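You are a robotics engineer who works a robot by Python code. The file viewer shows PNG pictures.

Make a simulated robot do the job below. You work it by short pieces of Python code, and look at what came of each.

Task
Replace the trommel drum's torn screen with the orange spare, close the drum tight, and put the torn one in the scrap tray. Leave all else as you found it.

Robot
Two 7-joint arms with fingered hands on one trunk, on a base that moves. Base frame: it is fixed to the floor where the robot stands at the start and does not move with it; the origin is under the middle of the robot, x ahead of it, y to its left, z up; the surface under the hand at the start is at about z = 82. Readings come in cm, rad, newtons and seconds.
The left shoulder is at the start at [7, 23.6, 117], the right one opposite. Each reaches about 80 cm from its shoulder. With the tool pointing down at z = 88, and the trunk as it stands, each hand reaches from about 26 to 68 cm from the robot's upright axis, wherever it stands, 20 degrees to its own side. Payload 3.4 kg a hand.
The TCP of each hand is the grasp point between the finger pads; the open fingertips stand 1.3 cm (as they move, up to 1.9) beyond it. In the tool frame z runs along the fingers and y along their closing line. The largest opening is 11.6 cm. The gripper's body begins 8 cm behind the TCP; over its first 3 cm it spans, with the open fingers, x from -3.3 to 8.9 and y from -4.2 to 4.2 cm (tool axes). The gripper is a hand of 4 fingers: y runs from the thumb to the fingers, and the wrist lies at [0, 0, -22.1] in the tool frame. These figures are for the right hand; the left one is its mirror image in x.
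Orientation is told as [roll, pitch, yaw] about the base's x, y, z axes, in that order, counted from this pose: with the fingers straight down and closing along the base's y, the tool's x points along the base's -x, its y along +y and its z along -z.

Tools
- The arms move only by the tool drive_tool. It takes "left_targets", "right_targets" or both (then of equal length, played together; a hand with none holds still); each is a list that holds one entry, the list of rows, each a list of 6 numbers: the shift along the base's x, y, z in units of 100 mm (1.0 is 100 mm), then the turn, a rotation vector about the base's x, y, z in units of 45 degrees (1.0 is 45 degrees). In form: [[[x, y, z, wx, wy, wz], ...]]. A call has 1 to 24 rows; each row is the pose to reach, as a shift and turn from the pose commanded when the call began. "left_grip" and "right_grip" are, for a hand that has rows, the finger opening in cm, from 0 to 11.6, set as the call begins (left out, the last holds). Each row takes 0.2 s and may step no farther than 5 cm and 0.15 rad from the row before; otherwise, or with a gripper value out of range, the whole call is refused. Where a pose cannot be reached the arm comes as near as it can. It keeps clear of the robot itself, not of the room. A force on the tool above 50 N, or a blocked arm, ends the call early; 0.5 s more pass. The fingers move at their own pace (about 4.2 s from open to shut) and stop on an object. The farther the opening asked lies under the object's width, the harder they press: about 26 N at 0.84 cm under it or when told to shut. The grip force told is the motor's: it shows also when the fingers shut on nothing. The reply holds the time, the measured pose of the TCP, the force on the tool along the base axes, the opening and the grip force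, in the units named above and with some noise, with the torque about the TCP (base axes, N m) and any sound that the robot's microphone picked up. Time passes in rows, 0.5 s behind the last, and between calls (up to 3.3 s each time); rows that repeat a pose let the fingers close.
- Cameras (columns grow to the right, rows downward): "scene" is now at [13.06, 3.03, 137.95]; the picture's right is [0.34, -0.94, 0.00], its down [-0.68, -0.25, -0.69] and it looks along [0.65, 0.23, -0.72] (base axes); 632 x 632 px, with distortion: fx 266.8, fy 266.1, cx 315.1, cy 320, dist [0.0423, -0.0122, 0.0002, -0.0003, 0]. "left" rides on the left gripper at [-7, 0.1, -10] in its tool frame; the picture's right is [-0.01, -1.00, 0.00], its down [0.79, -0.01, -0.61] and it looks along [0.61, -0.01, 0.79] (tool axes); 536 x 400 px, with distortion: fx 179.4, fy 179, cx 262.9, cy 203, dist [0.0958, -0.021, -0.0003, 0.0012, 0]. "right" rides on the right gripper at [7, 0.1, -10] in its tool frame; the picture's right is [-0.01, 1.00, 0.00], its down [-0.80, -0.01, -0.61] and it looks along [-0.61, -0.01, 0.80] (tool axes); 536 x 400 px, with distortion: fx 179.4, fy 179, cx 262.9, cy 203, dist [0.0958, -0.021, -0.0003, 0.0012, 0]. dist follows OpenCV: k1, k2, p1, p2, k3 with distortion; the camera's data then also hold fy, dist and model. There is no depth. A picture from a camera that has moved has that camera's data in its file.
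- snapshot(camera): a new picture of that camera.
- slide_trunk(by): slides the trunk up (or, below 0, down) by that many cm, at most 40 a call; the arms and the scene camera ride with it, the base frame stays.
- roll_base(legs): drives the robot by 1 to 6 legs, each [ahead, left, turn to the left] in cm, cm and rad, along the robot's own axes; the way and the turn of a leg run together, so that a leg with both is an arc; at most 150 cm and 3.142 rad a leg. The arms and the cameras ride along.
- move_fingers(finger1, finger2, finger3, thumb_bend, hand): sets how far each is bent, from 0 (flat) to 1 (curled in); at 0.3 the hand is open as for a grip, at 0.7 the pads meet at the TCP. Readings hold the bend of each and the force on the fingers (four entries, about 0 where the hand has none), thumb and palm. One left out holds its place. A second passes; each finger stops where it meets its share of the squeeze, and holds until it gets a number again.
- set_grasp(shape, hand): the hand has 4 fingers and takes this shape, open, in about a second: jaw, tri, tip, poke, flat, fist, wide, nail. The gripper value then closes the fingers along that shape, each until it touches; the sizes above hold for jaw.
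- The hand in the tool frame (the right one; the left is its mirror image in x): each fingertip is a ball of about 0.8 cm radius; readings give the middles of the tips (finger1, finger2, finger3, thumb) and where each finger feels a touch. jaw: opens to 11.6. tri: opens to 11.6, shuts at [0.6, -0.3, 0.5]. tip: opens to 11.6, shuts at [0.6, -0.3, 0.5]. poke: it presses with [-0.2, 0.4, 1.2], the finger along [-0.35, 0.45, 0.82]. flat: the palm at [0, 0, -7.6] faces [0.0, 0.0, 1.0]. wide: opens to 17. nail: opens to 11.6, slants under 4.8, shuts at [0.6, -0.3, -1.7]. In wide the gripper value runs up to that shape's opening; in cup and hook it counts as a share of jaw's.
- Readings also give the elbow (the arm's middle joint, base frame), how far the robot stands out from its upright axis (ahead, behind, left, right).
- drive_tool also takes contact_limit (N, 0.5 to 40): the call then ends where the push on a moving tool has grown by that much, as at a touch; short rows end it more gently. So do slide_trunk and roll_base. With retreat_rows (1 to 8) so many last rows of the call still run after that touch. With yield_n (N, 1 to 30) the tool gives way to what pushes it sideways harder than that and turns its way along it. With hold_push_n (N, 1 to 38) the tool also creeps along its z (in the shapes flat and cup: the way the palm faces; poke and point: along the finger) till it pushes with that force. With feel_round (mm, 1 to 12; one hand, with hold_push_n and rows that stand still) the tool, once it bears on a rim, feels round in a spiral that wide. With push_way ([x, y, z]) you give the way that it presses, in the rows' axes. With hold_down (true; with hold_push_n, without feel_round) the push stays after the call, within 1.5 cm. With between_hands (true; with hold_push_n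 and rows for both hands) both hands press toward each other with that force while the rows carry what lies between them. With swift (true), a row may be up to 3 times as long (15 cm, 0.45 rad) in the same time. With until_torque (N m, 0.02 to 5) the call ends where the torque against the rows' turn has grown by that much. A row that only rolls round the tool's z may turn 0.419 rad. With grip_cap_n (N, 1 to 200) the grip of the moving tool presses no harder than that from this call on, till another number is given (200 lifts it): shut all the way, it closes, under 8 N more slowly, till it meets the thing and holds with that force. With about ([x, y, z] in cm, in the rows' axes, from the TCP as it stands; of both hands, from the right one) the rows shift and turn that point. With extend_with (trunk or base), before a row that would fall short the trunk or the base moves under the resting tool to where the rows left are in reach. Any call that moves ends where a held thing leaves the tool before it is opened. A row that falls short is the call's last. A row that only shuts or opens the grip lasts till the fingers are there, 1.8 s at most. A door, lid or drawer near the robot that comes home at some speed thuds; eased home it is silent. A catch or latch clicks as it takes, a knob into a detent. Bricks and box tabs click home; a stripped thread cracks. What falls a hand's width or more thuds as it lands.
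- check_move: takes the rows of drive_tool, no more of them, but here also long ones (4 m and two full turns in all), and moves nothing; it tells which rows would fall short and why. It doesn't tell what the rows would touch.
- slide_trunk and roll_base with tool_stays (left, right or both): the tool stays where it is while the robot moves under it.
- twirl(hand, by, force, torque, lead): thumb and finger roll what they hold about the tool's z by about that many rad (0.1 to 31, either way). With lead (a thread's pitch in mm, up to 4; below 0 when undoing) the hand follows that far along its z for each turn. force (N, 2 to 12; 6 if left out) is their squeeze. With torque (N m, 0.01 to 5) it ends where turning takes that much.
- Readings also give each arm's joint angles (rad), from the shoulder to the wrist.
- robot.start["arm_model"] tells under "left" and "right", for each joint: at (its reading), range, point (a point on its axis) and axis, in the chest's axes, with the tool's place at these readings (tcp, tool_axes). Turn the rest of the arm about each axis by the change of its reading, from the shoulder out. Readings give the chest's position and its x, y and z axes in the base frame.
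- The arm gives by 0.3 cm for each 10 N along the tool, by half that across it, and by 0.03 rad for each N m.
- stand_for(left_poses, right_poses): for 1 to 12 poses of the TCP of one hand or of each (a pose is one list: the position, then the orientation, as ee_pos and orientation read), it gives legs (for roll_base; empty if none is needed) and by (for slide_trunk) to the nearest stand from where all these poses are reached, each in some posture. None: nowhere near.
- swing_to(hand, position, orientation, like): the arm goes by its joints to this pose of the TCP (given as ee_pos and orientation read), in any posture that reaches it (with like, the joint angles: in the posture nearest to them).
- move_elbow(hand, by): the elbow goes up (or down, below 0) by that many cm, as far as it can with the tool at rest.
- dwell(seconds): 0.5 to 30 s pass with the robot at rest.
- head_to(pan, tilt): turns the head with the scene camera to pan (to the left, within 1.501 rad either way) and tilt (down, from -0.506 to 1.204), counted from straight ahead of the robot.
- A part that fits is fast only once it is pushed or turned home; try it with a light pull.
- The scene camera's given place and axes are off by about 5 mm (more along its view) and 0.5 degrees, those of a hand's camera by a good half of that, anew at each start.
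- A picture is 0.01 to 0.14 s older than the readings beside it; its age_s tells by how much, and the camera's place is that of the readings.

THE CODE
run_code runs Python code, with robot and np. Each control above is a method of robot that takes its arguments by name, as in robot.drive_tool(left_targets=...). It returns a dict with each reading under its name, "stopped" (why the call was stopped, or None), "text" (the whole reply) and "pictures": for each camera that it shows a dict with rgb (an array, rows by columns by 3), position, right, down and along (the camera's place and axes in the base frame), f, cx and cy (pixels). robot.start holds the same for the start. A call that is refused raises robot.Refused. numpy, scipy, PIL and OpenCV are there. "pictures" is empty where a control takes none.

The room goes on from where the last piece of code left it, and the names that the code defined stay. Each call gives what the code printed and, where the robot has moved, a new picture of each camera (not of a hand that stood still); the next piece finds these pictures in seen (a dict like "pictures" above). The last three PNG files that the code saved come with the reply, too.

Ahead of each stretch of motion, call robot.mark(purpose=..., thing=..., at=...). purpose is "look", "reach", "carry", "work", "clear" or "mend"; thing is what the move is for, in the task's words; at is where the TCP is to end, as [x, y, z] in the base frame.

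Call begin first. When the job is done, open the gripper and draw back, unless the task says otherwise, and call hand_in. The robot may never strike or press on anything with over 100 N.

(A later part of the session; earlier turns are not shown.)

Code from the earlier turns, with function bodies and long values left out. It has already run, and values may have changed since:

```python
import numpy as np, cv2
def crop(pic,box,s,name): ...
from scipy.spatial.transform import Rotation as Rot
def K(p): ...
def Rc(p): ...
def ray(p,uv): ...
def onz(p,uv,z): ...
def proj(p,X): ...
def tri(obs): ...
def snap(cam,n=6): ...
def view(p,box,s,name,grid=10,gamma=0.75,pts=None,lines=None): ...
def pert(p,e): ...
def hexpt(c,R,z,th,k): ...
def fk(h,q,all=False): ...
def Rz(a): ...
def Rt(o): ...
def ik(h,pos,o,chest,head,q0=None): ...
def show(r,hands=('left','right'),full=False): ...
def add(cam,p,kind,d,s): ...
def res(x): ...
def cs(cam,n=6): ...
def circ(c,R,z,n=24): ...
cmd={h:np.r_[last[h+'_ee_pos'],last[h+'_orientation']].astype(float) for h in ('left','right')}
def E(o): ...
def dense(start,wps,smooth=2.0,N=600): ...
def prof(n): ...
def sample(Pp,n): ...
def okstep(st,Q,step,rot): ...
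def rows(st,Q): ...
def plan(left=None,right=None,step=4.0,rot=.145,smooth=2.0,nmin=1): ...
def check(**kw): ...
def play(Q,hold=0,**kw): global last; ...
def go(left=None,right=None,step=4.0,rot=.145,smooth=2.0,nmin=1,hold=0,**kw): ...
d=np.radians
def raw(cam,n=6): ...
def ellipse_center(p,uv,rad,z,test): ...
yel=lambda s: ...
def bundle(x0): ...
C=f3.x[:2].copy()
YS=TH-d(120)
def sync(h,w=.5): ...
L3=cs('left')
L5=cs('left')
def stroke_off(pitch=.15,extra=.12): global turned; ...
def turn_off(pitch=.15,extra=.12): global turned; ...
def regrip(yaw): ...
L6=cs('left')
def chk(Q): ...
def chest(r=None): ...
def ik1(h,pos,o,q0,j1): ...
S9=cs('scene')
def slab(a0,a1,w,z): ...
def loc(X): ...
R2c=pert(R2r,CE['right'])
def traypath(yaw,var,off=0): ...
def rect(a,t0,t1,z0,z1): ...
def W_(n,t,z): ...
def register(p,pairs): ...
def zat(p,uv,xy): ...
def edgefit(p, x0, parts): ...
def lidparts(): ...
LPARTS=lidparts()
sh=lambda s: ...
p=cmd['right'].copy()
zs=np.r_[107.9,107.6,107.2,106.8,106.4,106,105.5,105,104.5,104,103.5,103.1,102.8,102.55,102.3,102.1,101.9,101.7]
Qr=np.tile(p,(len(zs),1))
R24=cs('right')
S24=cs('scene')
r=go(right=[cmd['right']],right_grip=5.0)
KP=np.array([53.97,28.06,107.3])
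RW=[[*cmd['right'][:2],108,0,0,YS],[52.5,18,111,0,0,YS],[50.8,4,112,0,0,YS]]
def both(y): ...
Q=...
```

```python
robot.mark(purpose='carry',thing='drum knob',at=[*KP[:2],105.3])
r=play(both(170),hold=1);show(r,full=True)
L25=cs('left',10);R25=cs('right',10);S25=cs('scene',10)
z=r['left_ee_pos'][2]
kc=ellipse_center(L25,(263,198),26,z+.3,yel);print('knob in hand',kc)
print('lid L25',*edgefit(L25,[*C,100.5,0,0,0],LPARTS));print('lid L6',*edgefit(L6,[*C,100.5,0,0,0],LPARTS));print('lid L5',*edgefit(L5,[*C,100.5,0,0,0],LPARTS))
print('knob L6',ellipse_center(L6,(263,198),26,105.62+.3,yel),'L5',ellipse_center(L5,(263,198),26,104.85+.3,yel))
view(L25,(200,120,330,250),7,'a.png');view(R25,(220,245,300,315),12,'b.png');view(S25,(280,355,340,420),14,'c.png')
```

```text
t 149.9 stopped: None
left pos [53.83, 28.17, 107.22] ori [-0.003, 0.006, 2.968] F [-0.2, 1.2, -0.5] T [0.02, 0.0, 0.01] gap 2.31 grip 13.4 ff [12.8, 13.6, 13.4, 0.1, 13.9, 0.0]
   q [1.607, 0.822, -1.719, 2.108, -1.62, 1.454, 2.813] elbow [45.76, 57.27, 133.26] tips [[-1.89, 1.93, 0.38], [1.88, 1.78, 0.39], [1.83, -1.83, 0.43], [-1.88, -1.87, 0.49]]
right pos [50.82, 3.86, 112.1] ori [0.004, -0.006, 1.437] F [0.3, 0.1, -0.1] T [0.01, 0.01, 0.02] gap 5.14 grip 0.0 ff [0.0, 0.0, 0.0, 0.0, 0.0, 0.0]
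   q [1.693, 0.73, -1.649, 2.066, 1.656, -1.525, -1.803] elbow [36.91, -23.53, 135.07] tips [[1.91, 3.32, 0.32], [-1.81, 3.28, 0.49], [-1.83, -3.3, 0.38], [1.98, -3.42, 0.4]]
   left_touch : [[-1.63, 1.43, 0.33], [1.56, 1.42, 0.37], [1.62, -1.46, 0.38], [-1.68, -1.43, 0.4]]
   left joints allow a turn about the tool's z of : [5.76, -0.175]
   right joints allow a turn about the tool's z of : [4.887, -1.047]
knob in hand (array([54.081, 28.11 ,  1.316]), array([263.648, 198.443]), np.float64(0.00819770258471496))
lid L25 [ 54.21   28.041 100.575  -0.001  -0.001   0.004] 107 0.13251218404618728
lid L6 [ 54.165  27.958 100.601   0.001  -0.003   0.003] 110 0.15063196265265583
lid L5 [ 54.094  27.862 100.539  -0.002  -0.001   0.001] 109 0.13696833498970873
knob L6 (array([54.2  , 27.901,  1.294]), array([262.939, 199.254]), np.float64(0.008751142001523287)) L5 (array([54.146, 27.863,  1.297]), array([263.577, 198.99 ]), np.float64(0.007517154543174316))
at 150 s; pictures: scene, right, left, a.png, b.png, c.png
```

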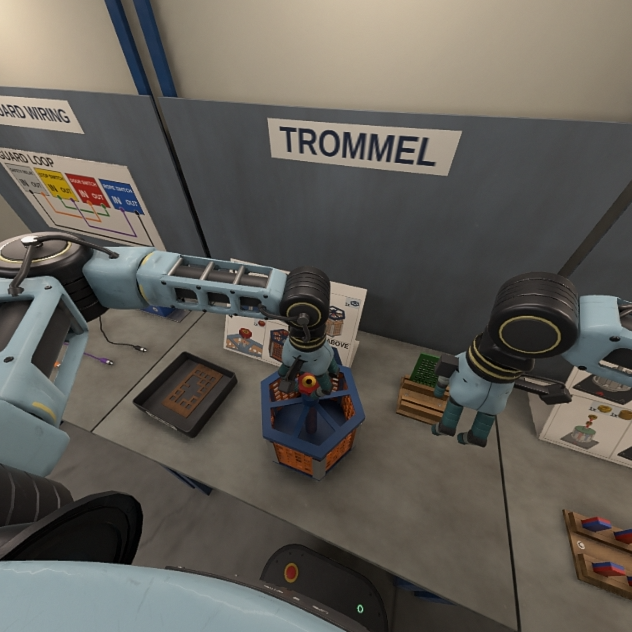

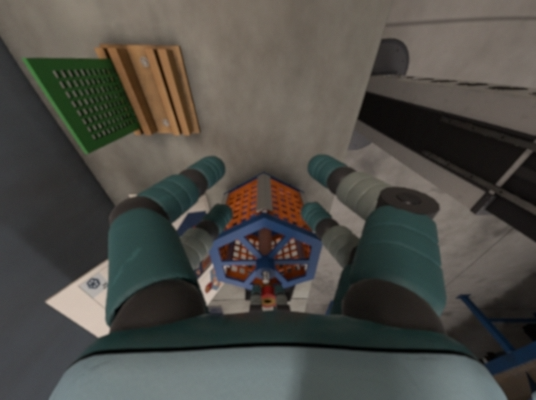

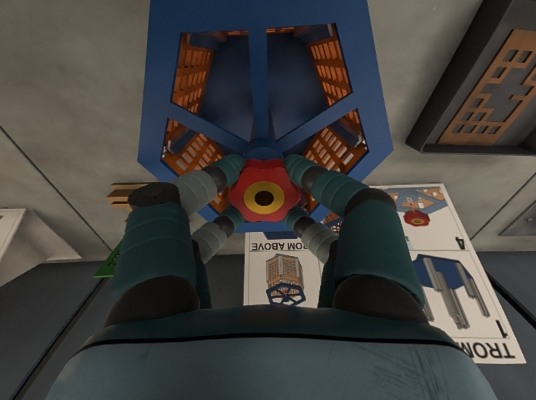

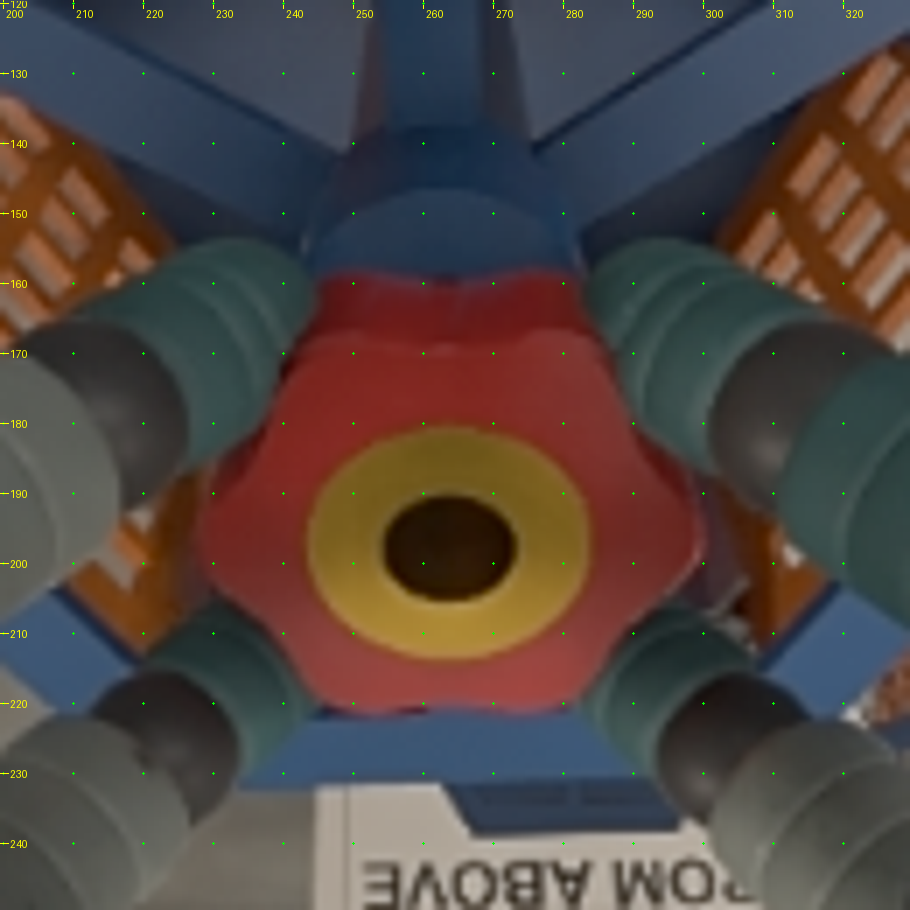

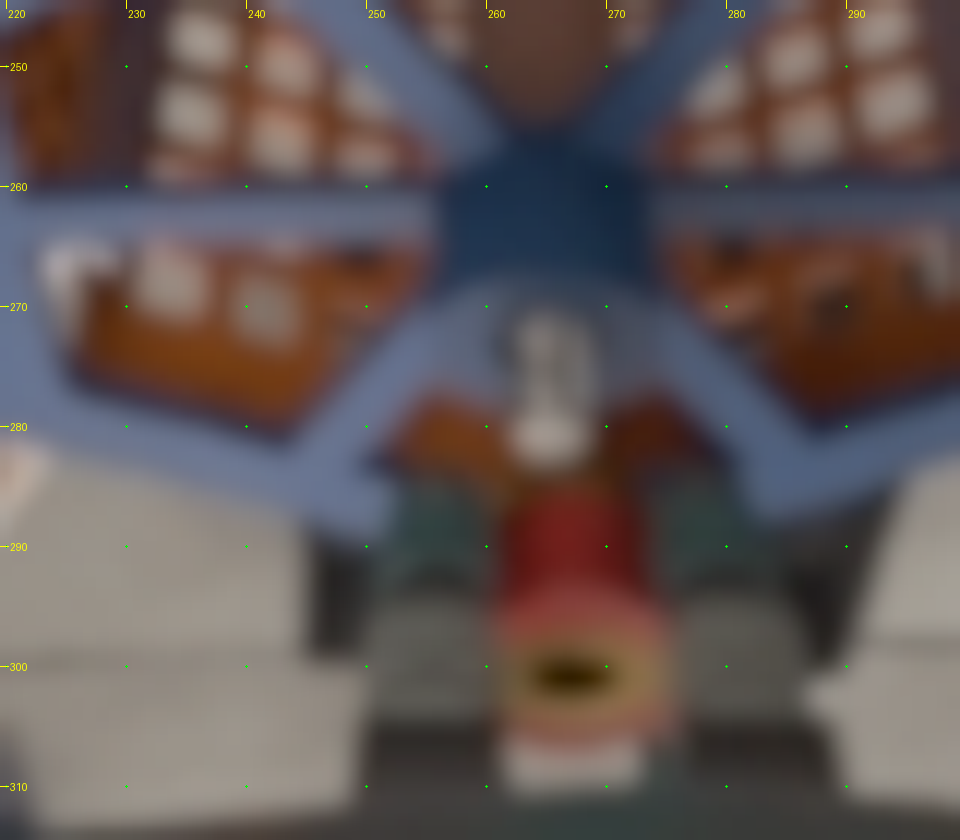

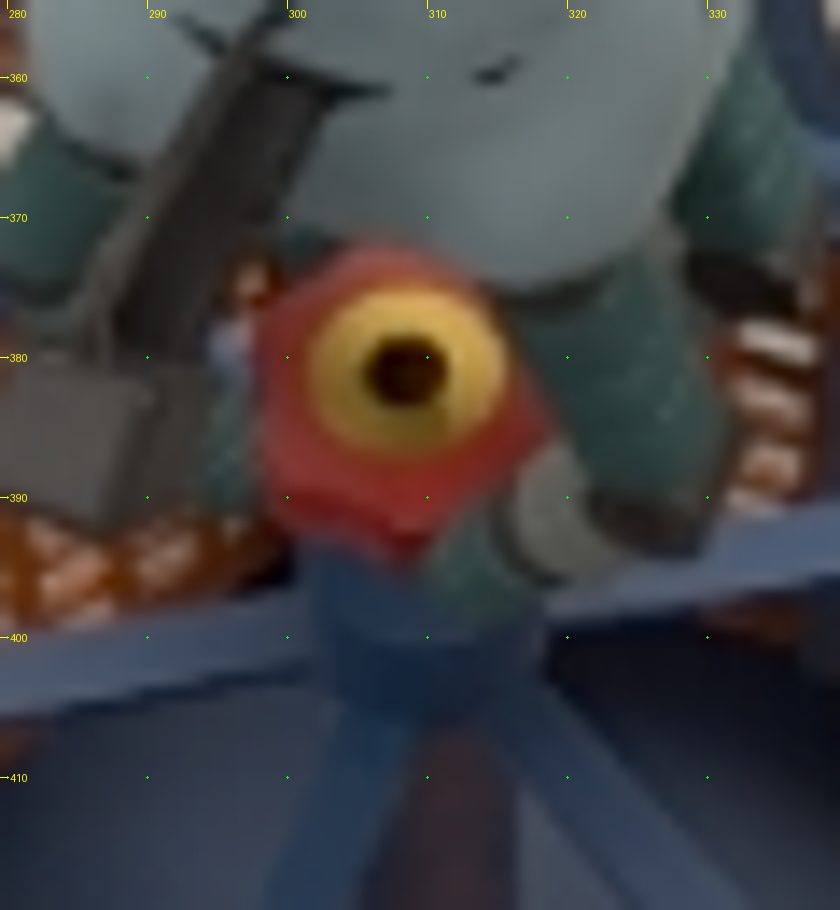

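```python
print(zat(R25,(265.5,281),C),zat(R25,(267.1,301),C))
cmd['left'][3]+=-.003;cmd['left'][4]+=.005
KP=np.array([54.09,27.96,105.3])
p=np.array([*KP,0,0,d(170)]);zs=np.r_[106.9,106.65,106.4,106.2,106,105.8,105.6,105.45,105.3,105.15,105.0,104.85]
Ql=np.tile(p,(len(zs),1));Ql[:,2]=zs
r=play({'left':Ql},contact_limit=4);show(r,['left'],True)
L26=cs('left',10);R26=cs('right',10)
view(L26,(200,120,330,250),7,'a.png');view(R26,(220,245,300,315),12,'b.png')
```

```text
[ -0.096   0.    104.235] [  0.108  -0.001 107.615]
t 152.8 stopped: stopped in row 12 (left hand): the force on the tool changed by as much as was asked; the commanded pose now lies on the row's line, as far along as the tool got
left pos [54.06, 28.06, 105.38] ori [-0.001, -0.006, 2.969] F [0.2, 0.4, -0.8] T [0.05, 0.01, 0.01] gap 2.32 grip 17.0 ff [15.6, 16.4, 16.0, 0.0, 17.7, 0.1]
   q [1.569, 0.81, -1.74, 2.08, -1.655, 1.426, 2.803] elbow [46.24, 57.3, 132.22] tips [[-1.89, 1.93, 0.38], [1.88, 1.78, 0.39], [1.83, -1.83, 0.43], [-1.91, -1.82, 0.39]]
   left_touch : [[-1.59, 1.44, 0.42], [1.55, 1.38, 0.42], [1.6, -1.43, 0.44], [-1.51, -1.42, 0.37]]
   left joints allow a turn about the tool's z of : [5.76, -0.175]
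   stopped in row 12 (left hand) : the force on the tool changed by as much as was asked; the commanded pose now lies on the row's line, as far along as the tool got
at 153 s; pictures: scene, left, a.png, b.png
```

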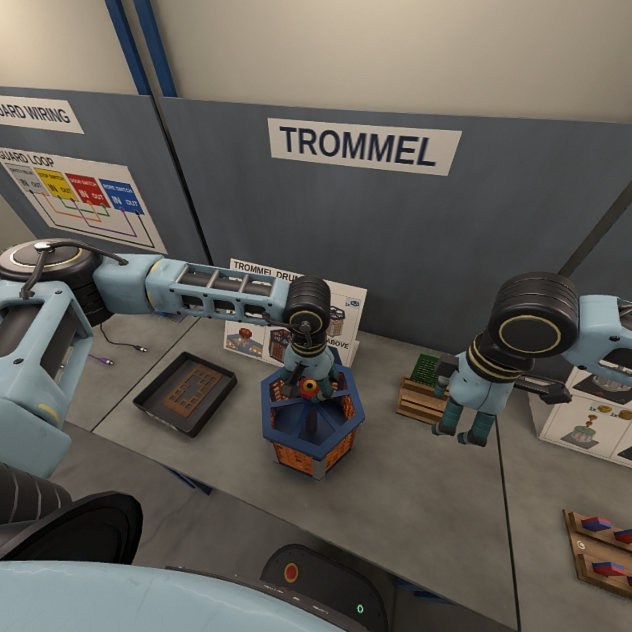

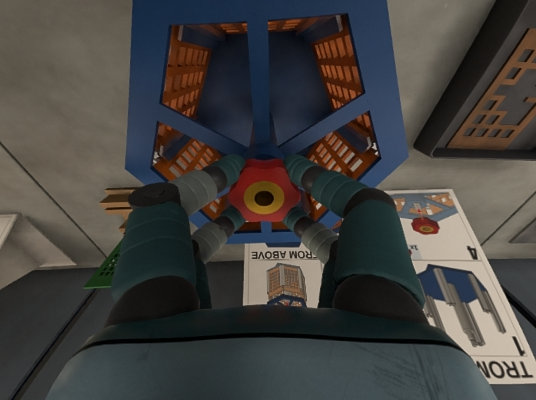

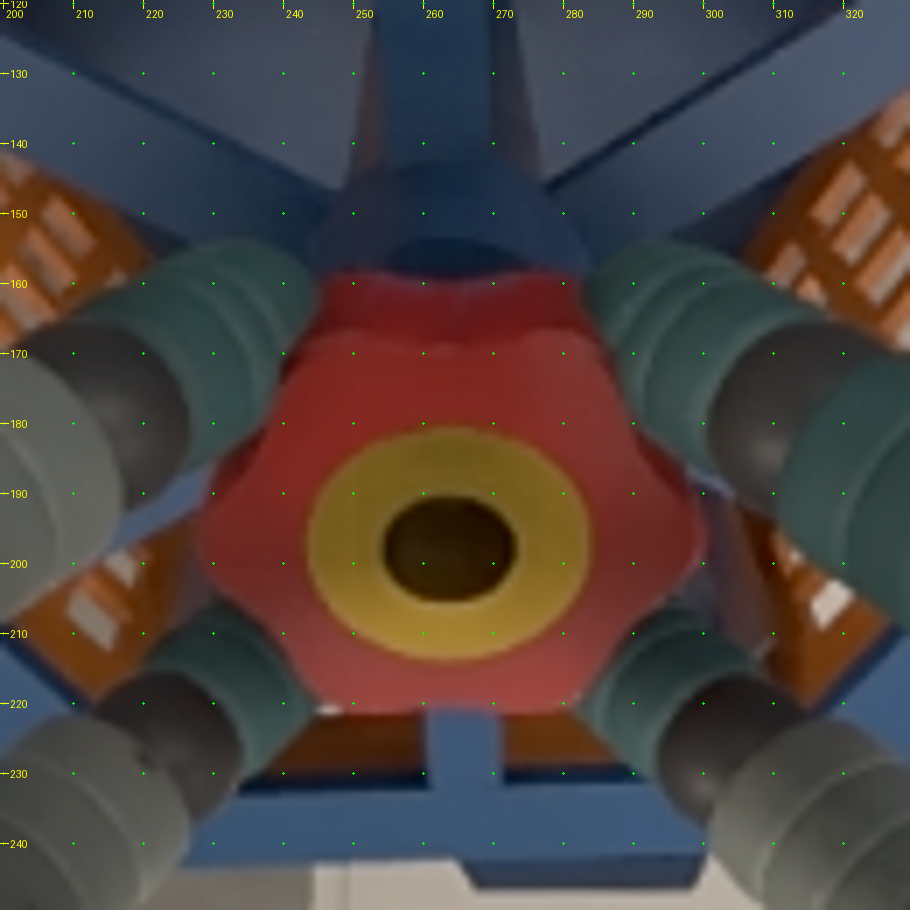

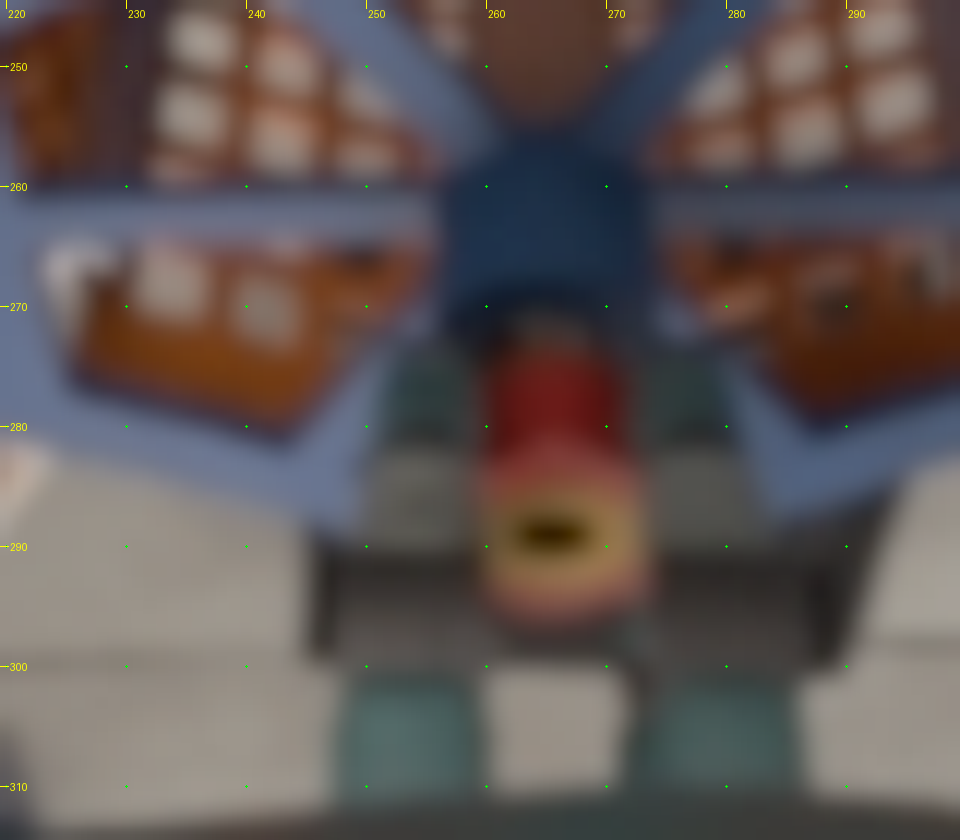

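```python
robot.mark(purpose='work',thing='drum knob',at=[KP[0],KP[1],104.75])
cmd['left'][:2]=KP[:2];cmd['left'][3:]=[-.001,-.004,d(170)]
KP[2]=105.35;on=0
def turn_on(push=.13,tq=.45,rot=.36,to=-130):
    global on
    y0=cmd['left'][5];z1=KP[2]-.16*(np.degrees(y0)-to)/360
    Q=plan(left=[[KP[0],KP[1],z1-push,0,0,d(to)]],rot=rot)
    first=np.array([KP[0],KP[1],KP[2]-push,0,0,y0-.05]);q=Q['left'];q[:,:2]=KP[:2];q[:,3:5]=0;q[:,2]=np.interp(-q[:,5],[-y0,-d(to)],[KP[2]-push,z1-push])
    r=play({'left':np.vstack([first,q])},hold=2,until_torque=tq)
    a=np.degrees(y0-cmd['left'][5]);on+=a;KP[2]-=.16*a/360
    print(round(on),r['stopped'],r['left_ee_pos'],r['left_orientation'],r.get('left_mean force',r['left_force']),r['left_torque'],r['left_finger_gap'],{k:r[k] for k in r if k not in robot.start and 'joints' not in k and 'mean' not in k and 'touch' not in k})
    return r
r=turn_on(rot=.3)
L27=cs('left',10);R27=cs('right',10)
view(L27,(200,120,330,250),7,'a.png');view(R27,(220,245,300,315),12,'b.png')
```

```text
300 None [54.0, 28.03, 105.24] [-0.001, -0.003, -2.269] [-0.79, 2.98, 3.95] [0.0, 0.03, 0.06] 2.32 {}
at 158 s; pictures: scene, left, a.png, b.png
```

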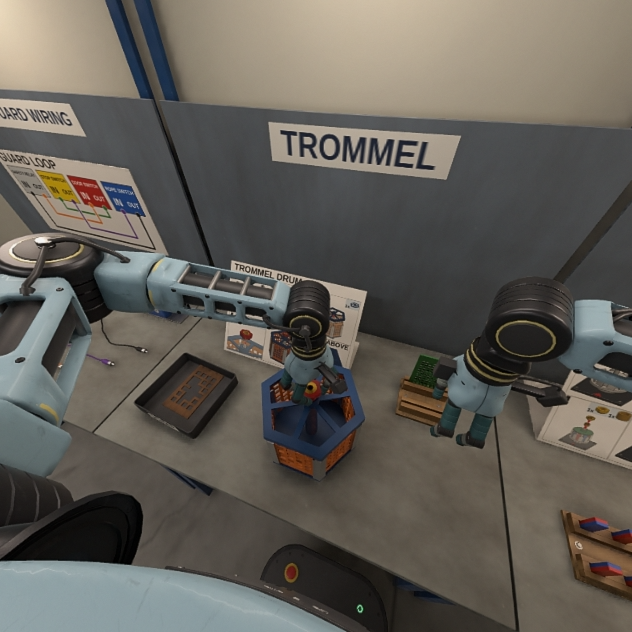

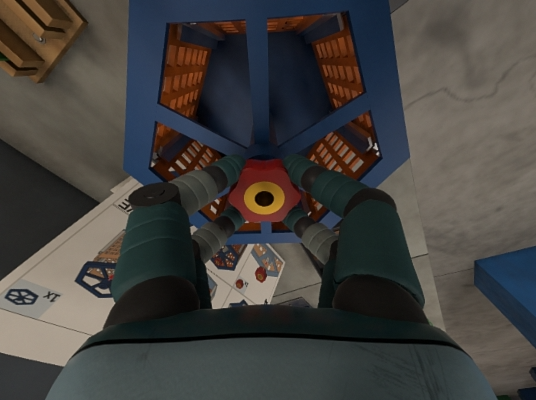

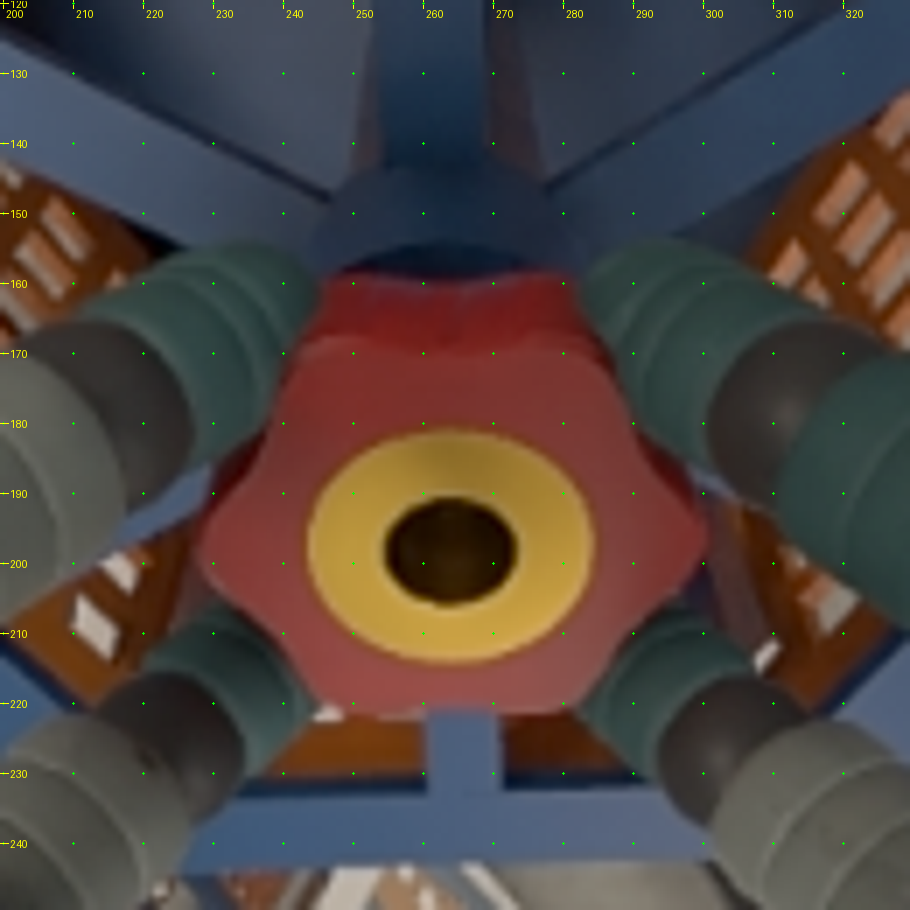

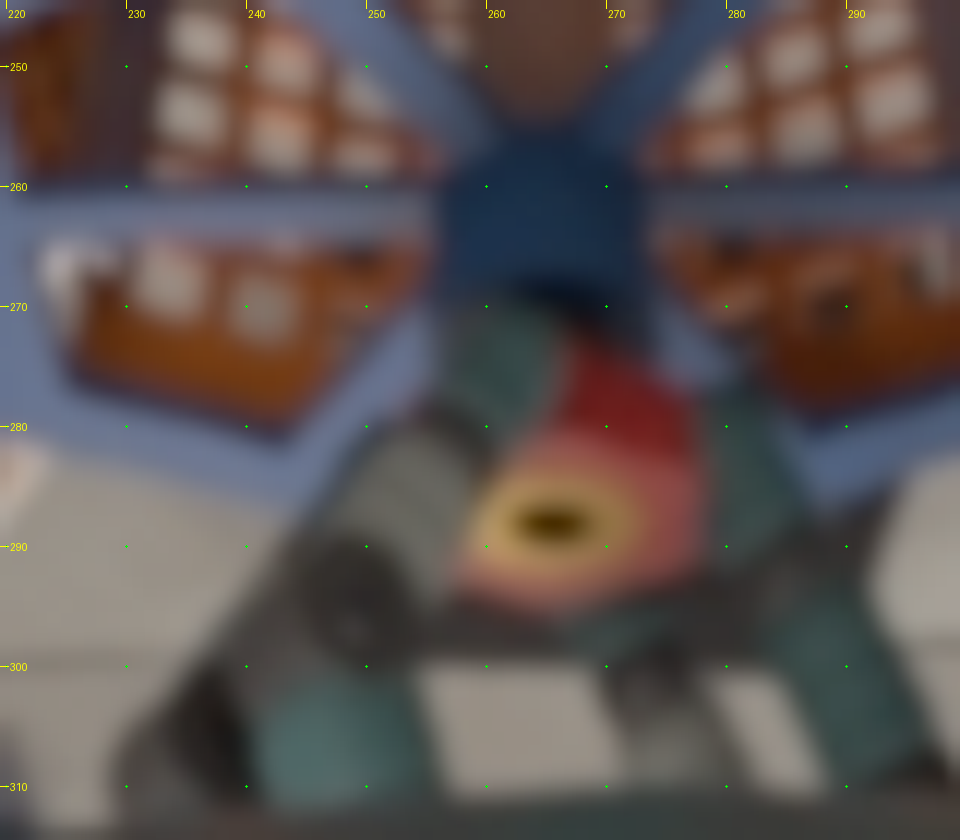

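```python
KP[:2]+=[-.02,.04];KP[2]+=.02
for i in range(2):
    regrip(170);r=turn_on(push=.06)
    if r['stopped']: break
print(KP)
L27=cs('left',10);R27=cs('right',10)
view(L27,(200,140,330,260),6,'a.png');view(R27,(220,245,300,315),12,'b.png')
```

```text
gripped 2.42 15.0 [-0.05, -0.41, 0.0] [54.1, 28.0, 105.06]
600 None [54.07, 28.16, 104.94] [0.0, 0.002, -2.267] [-0.66, -1.9, 0.07] [-0.04, -0.01, 0.0] 2.38 {}
gripped 2.18 19.3 [-0.68, 1.28, -0.64] [54.09, 28.13, 104.98]
900 None [53.98, 28.1, 104.86] [-0.007, 0.001, -2.269] [-3.85, -0.26, 0.15] [-0.03, -0.01, 0.0] 2.14 {}
[ 54.07  28.   104.97]
at 182 s; pictures: scene, left, a.png, b.png
```

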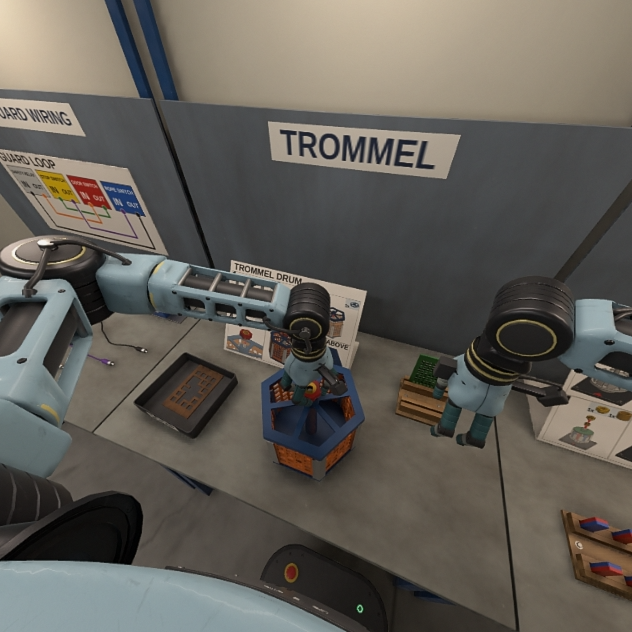

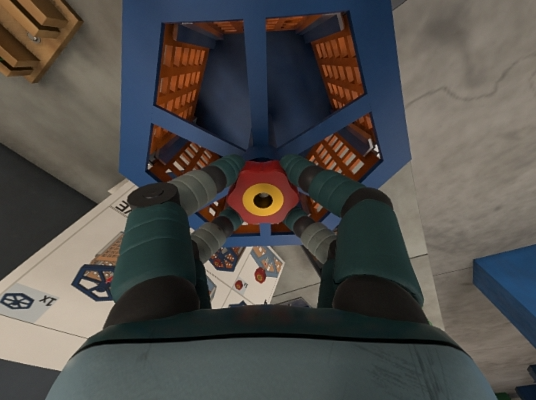

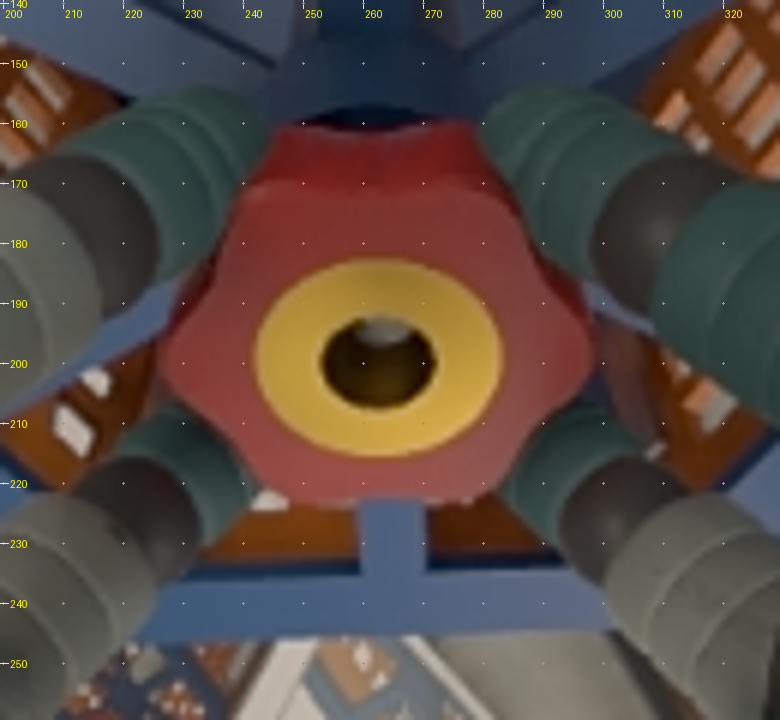

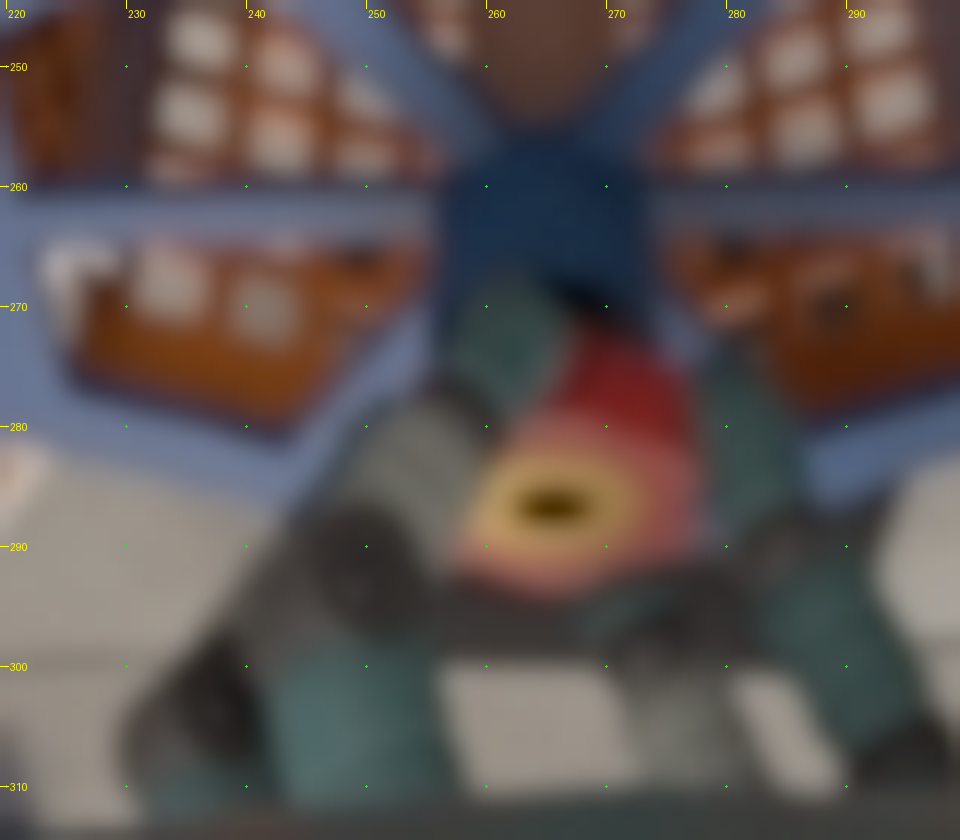

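```python
KP[:2]+=[-.04,0];KP[2]+=.06
regrip(170);r=turn_on(push=.04,tq=.35)
if not r['stopped']:
    regrip(170);r=turn_on(push=.04,tq=.3,rot=.2)
print(KP,cmd['left']);show(r,['left'],True)
L28=cs('left',10);R28=cs('right',10)
view(L28,(200,140,330,260),6,'a.png');view(R28,(220,245,300,315),12,'b.png')
```

```text
gripped 2.49 19.6 [-0.24, 0.05, -0.07] [54.02, 28.07, 104.84]
1200 None [54.06, 28.02, 104.78] [0.002, 0.001, -2.264] [-0.11, -1.76, -0.12] [0.0, -0.02, 0.0] 2.42 {}
gripped 2.3 14.1 [-0.24, -0.21, -0.28] [54.02, 28.0, 104.65]
1493 stopped in row 14 (left hand): the torque grew by the amount asked; the commanded pose is now the measured one [54.13, 27.98, 104.54] [-0.002, 0.004, -2.145] [-0.5, -2.6, 0.0] [0.04, -0.08, 0.04] 2.38 {'stopped in row 14 (left hand)': 'the torque grew by the amount asked; the commanded pose is now the measured one'}
[ 54.03   28.    104.766] [ 54.13   27.98  104.54   -0.002   0.004  -2.145]
t 209.1 stopped: stopped in row 14 (left hand): the torque grew by the amount asked; the commanded pose is now the measured one
left pos [54.13, 27.98, 104.54] ori [-0.002, 0.004, -2.145] F [-0.5, -2.6, 0.0] T [0.04, -0.08, 0.04] gap 2.38 grip 20.2 ff [18.5, 20.2, 18.7, 0.1, 18.3, 0.0]
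   q [1.599, 0.799, -1.813, 2.079, -1.669, 1.37, -2.3] elbow [46.32, 56.88, 133.24] tips [[-1.89, 1.9, 0.3], [1.91, 1.84, 0.41], [1.89, -1.78, 0.4], [-1.95, -1.65, 0.33]]
   left_touch : [[-1.53, 1.52, 0.39], [1.65, 1.34, 0.44], [1.63, -1.4, 0.47], [-1.75, -1.28, 0.31]]
   left joints allow a turn about the tool's z of : [0.698, -5.236]
   stopped in row 14 (left hand) : the torque grew by the amount asked; the commanded pose is now the measured one
at 209 s; pictures: scene, left, a.png, b.png
```

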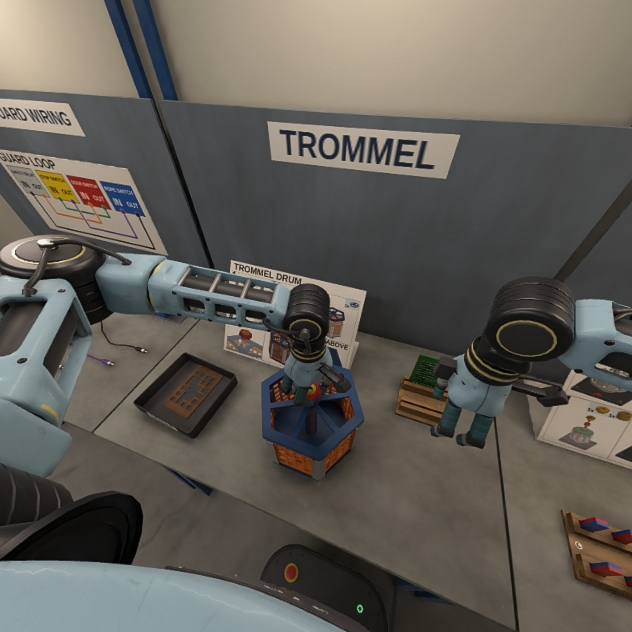

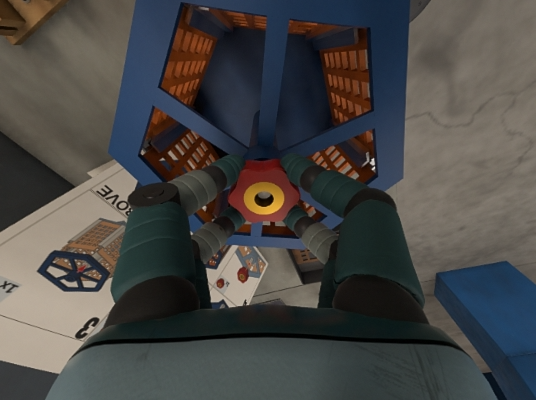

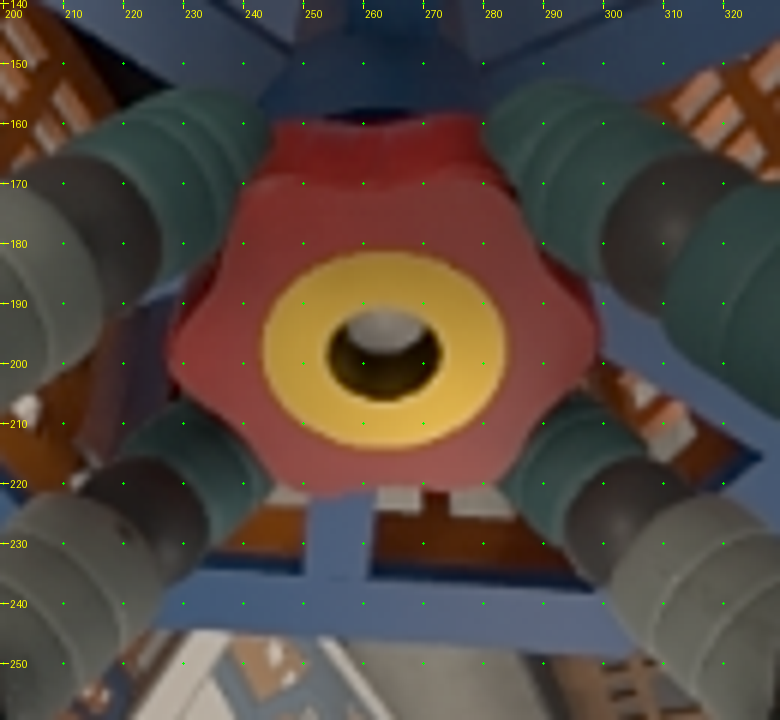

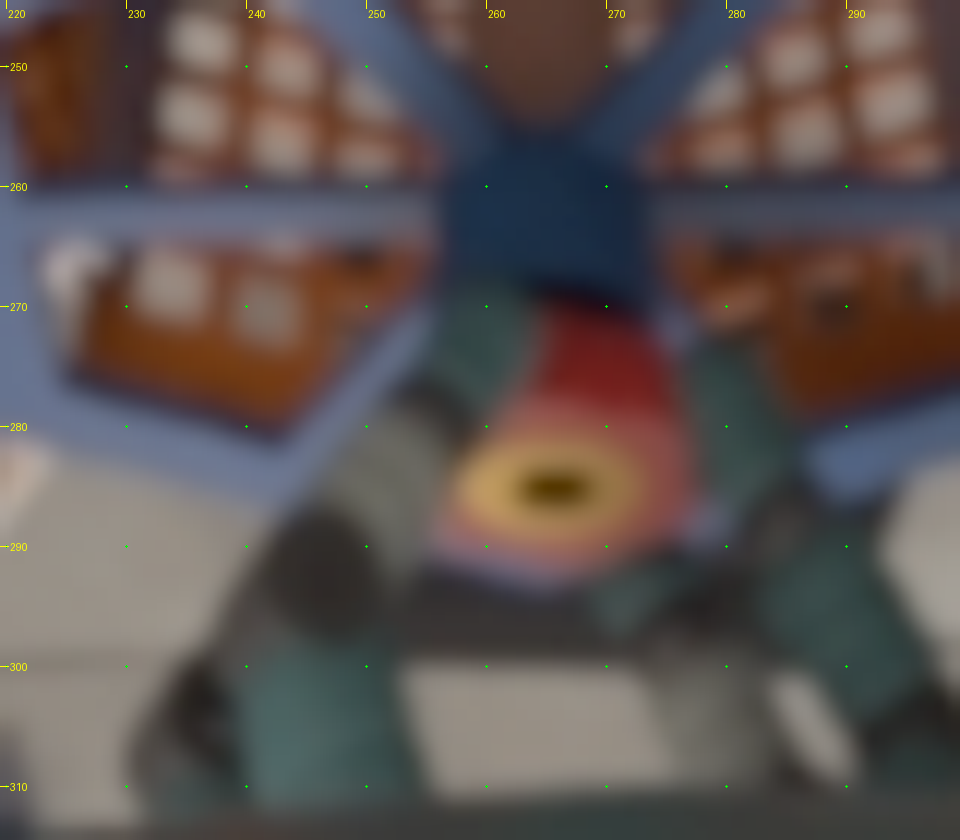

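```python
for i in range(6):
    p=cmd['left'].copy();p[5]-=.035
    r=go(left=[p],rot=.02,hold=1)
    print(r['stopped'],round(p[5],3),r['left_orientation'],r['left_torque'],r['left_force'],r['left_finger_gap'],{k:r[k] for k in r if k not in robot.start and 'joints' not in k and 'mean' not in k and 'touch' not in k})
    if r['stopped'] or r['left_torque'][2]>.6: break
L29=cs('left',10);view(L29,(200,140,330,260),6,'a.png')
print('lid',*edgefit(L28,[*C,100.5,0,0,0],LPARTS));print('lid',*edgefit(L29,[*C,100.5,0,0,0],LPARTS));print('lid at start',*edgefit(L3,[*C,100.5,0,0,0],LPARTS))
```

```text
None -2.18 [-0.003, 0.002, -2.166] [0.03, -0.05, 0.22] [-0.7, 0.8, -0.2] 2.34 {}
None -2.215 [-0.003, 0.003, -2.197] [0.0, -0.01, 0.52] [-0.3, -0.7, 0.3] 2.33 {}
None -2.25 [-0.003, 0.004, -2.226] [-0.01, -0.02, 0.62] [-0.1, -2.4, 0.2] 2.33 {}
lid [ 53.988  28.143 100.528  -0.001   0.     -0.011] 115 0.14136325188758528
lid [ 54.215  28.004 100.563  -0.002   0.002  -0.018] 121 0.24155779869348
lid at start [ 54.124  28.11  100.487  -0.003   0.009   0.001] 118 0.24331304170784185
at 212 s; pictures: scene, left, a.png
```

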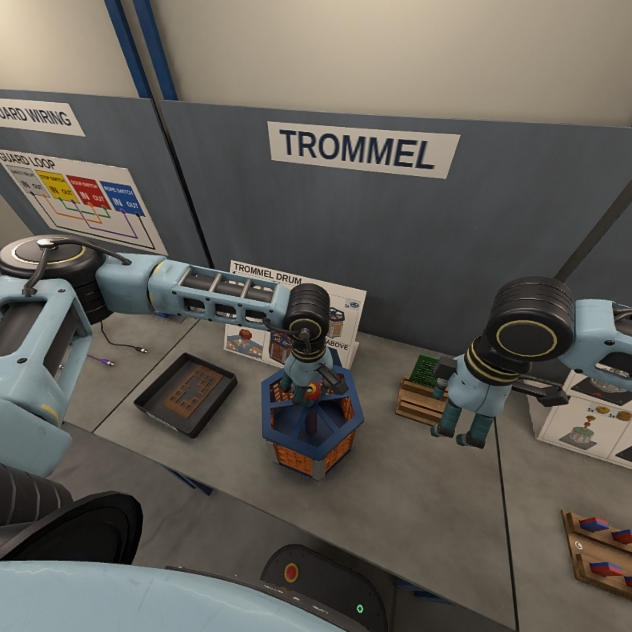

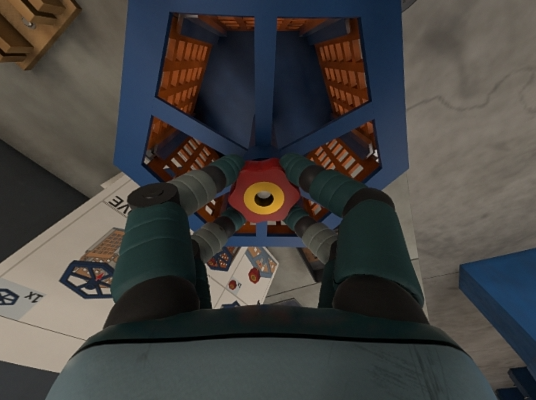

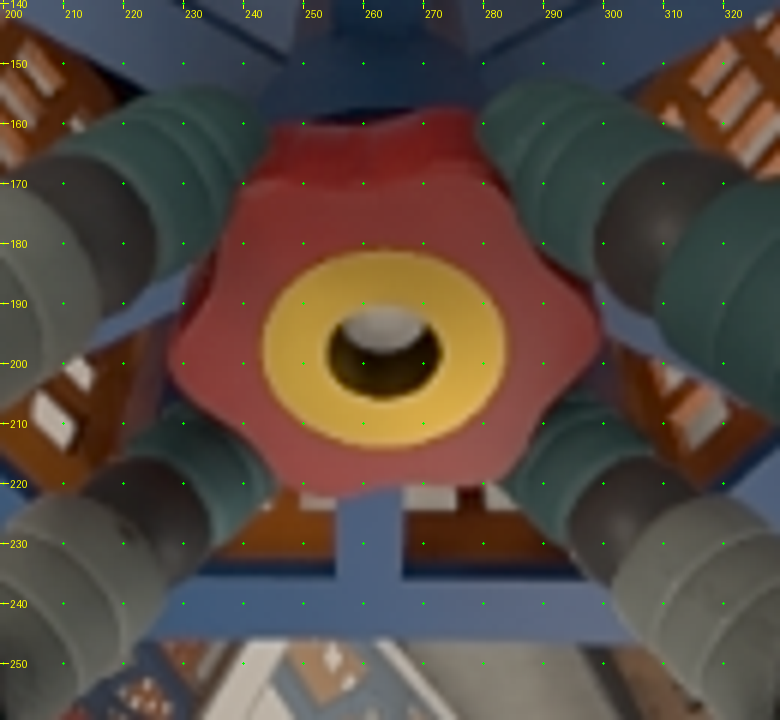

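```python
R29=cs('right',10)
a=cv2.cvtColor(R25['rgb'],cv2.COLOR_RGB2GRAY).astype(np.float32)[178:212,235:295];b=cv2.cvtColor(R29['rgb'],cv2.COLOR_RGB2GRAY).astype(np.float32)[178:212,235:295]
sft=cv2.phaseCorrelate(a,b,cv2.createHanningWindow(a.shape[::-1],cv2.CV_32F));print('drum shift px',sft)
if abs(sft[0][0])<.5:
  for i in range(3):
    p=cmd['left'].copy();p[5]-=.04
    r=go(left=[p],rot=.02,hold=1)
    print(r['stopped'],round(p[5],3),r['left_orientation'],r['left_torque'],r['left_force'],r['left_finger_gap'],{k:r[k] for k in r if k not in robot.start and 'joints' not in k and 'mean' not in k and 'touch' not in k})
    if r['stopped'] or r['left_torque'][2]>.78 or r['left_torque'][2]<.5: break
L30=cs('left',10);view(L30,(200,140,330,260),6,'a.png');print('lid',*edgefit(L30,[*C,100.5,0,0,-.015],LPARTS))
```

```text
drum shift px ((0.0021653118538118576, -0.12151934802249897), 0.6359527155205056)
None -2.29 [-0.005, 0.003, -2.269] [0.0, -0.03, 0.66] [-0.8, -2.2, 0.4] 2.34 {}
None -2.33 [-0.006, 0.002, -2.304] [0.01, -0.02, 0.74] [0.1, -2.0, 0.2] 2.25 {}
None -2.37 [-0.002, 0.005, -2.342] [-0.03, 0.0, 0.82] [-0.5, -2.9, 0.6] 2.26 {}
lid [ 54.188  28.137 100.566  -0.      0.001  -0.02 ] 115 0.18680705166295963
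at 217 s; pictures: scene, left, a.png
```

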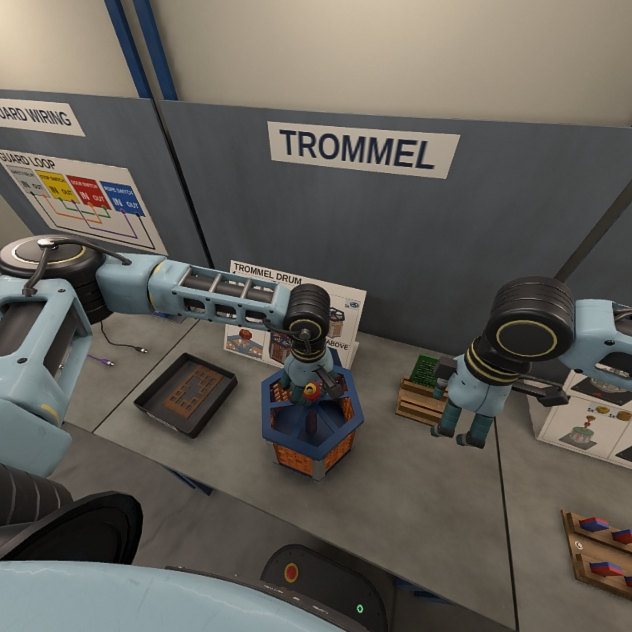

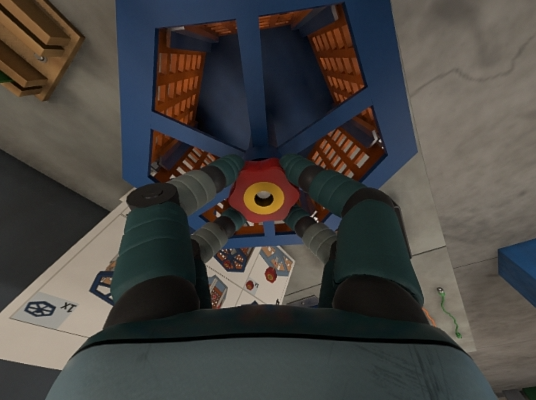

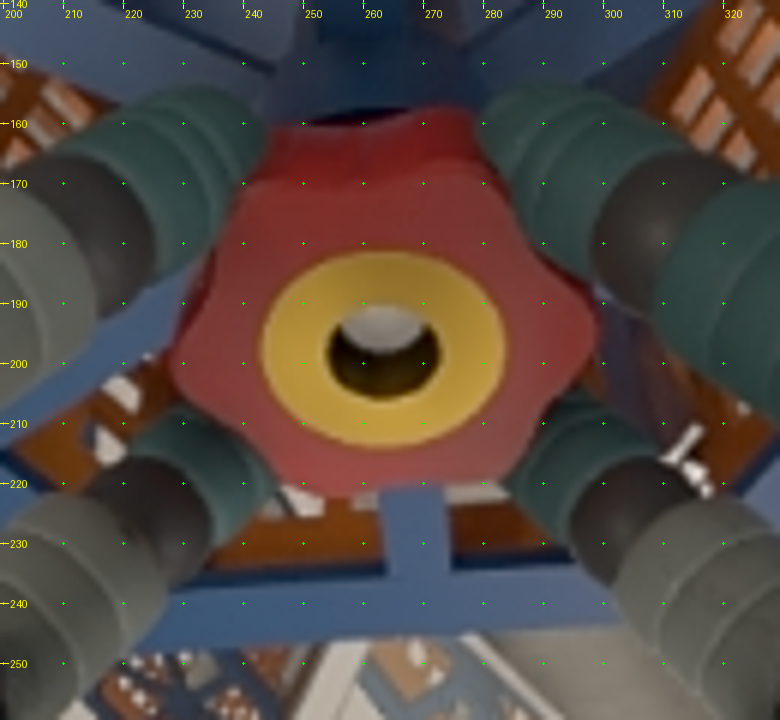

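```python
robot.mark(purpose='clear',thing='drum knob',at=[50,53,118])
r=go(left=[cmd['left']],left_grip=5.5)
Q=plan(left=[[*cmd['left'][:2],111,0,0,cmd['left'][5]],[53,40,116,0,0,d(-120)],[50,53,118,0,0,d(-100)]]);t=chk(Q);print(t)
if 'every row' in t: r=play(Q,left_grip=9);show(r)
S31=cs('scene',10);R31=cs('right',10)
print('lid now',*edgefit(R31,[*C,100.5,0,0,-.015],LPARTS));print('lid start',*edgefit(R2c,[*C,100.5,0,0,0],LPARTS))
print('lid now',*edgefit(S31,[*C,100.5,0,0,-.015],LPARTS))
view(S31,(120,325,480,495),3.4,'a.png',grid=0);view(S31,(250,345,380,490),7,'b.png',grid=0);view(R31,(195,165,335,315),7,'c.png',grid=0)
```

```text
every row is in reach
t 221.0 stopped: None
left pos [49.88, 53.0, 118.16] ori [0.004, -0.004, -1.743] F [-0.2, -0.5, 0.6] T [0.02, -0.01, -0.04] gap 8.87 grip 0.0 ff [0.0, 0.0, 0.0, 0.0, 0.1, 0.0]
right pos [50.69, 3.85, 112.1] ori [0.004, -0.004, 1.437] F [0.2, -1.0, 0.2] T [0.01, 0.01, 0.04] gap 5.14 grip 0.0 ff [0.1, 0.0, 0.0, 0.0, 0.0, 0.0]
   left joints allow a turn about the tool's z of : [0.349, -5.585]
lid now [ 54.122  28.137 100.349   0.008  -0.005  -0.012] 160 0.24626744218794183
lid start [ 53.88   27.977 100.438   0.002  -0.006   0.001] 160 0.2512938490350417
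lid now [ 53.901  27.988 100.68    0.002  -0.004  -0.016] 170 0.12012671457549809
at 221 s; pictures: scene, left, a.png, b.png, c.png
```

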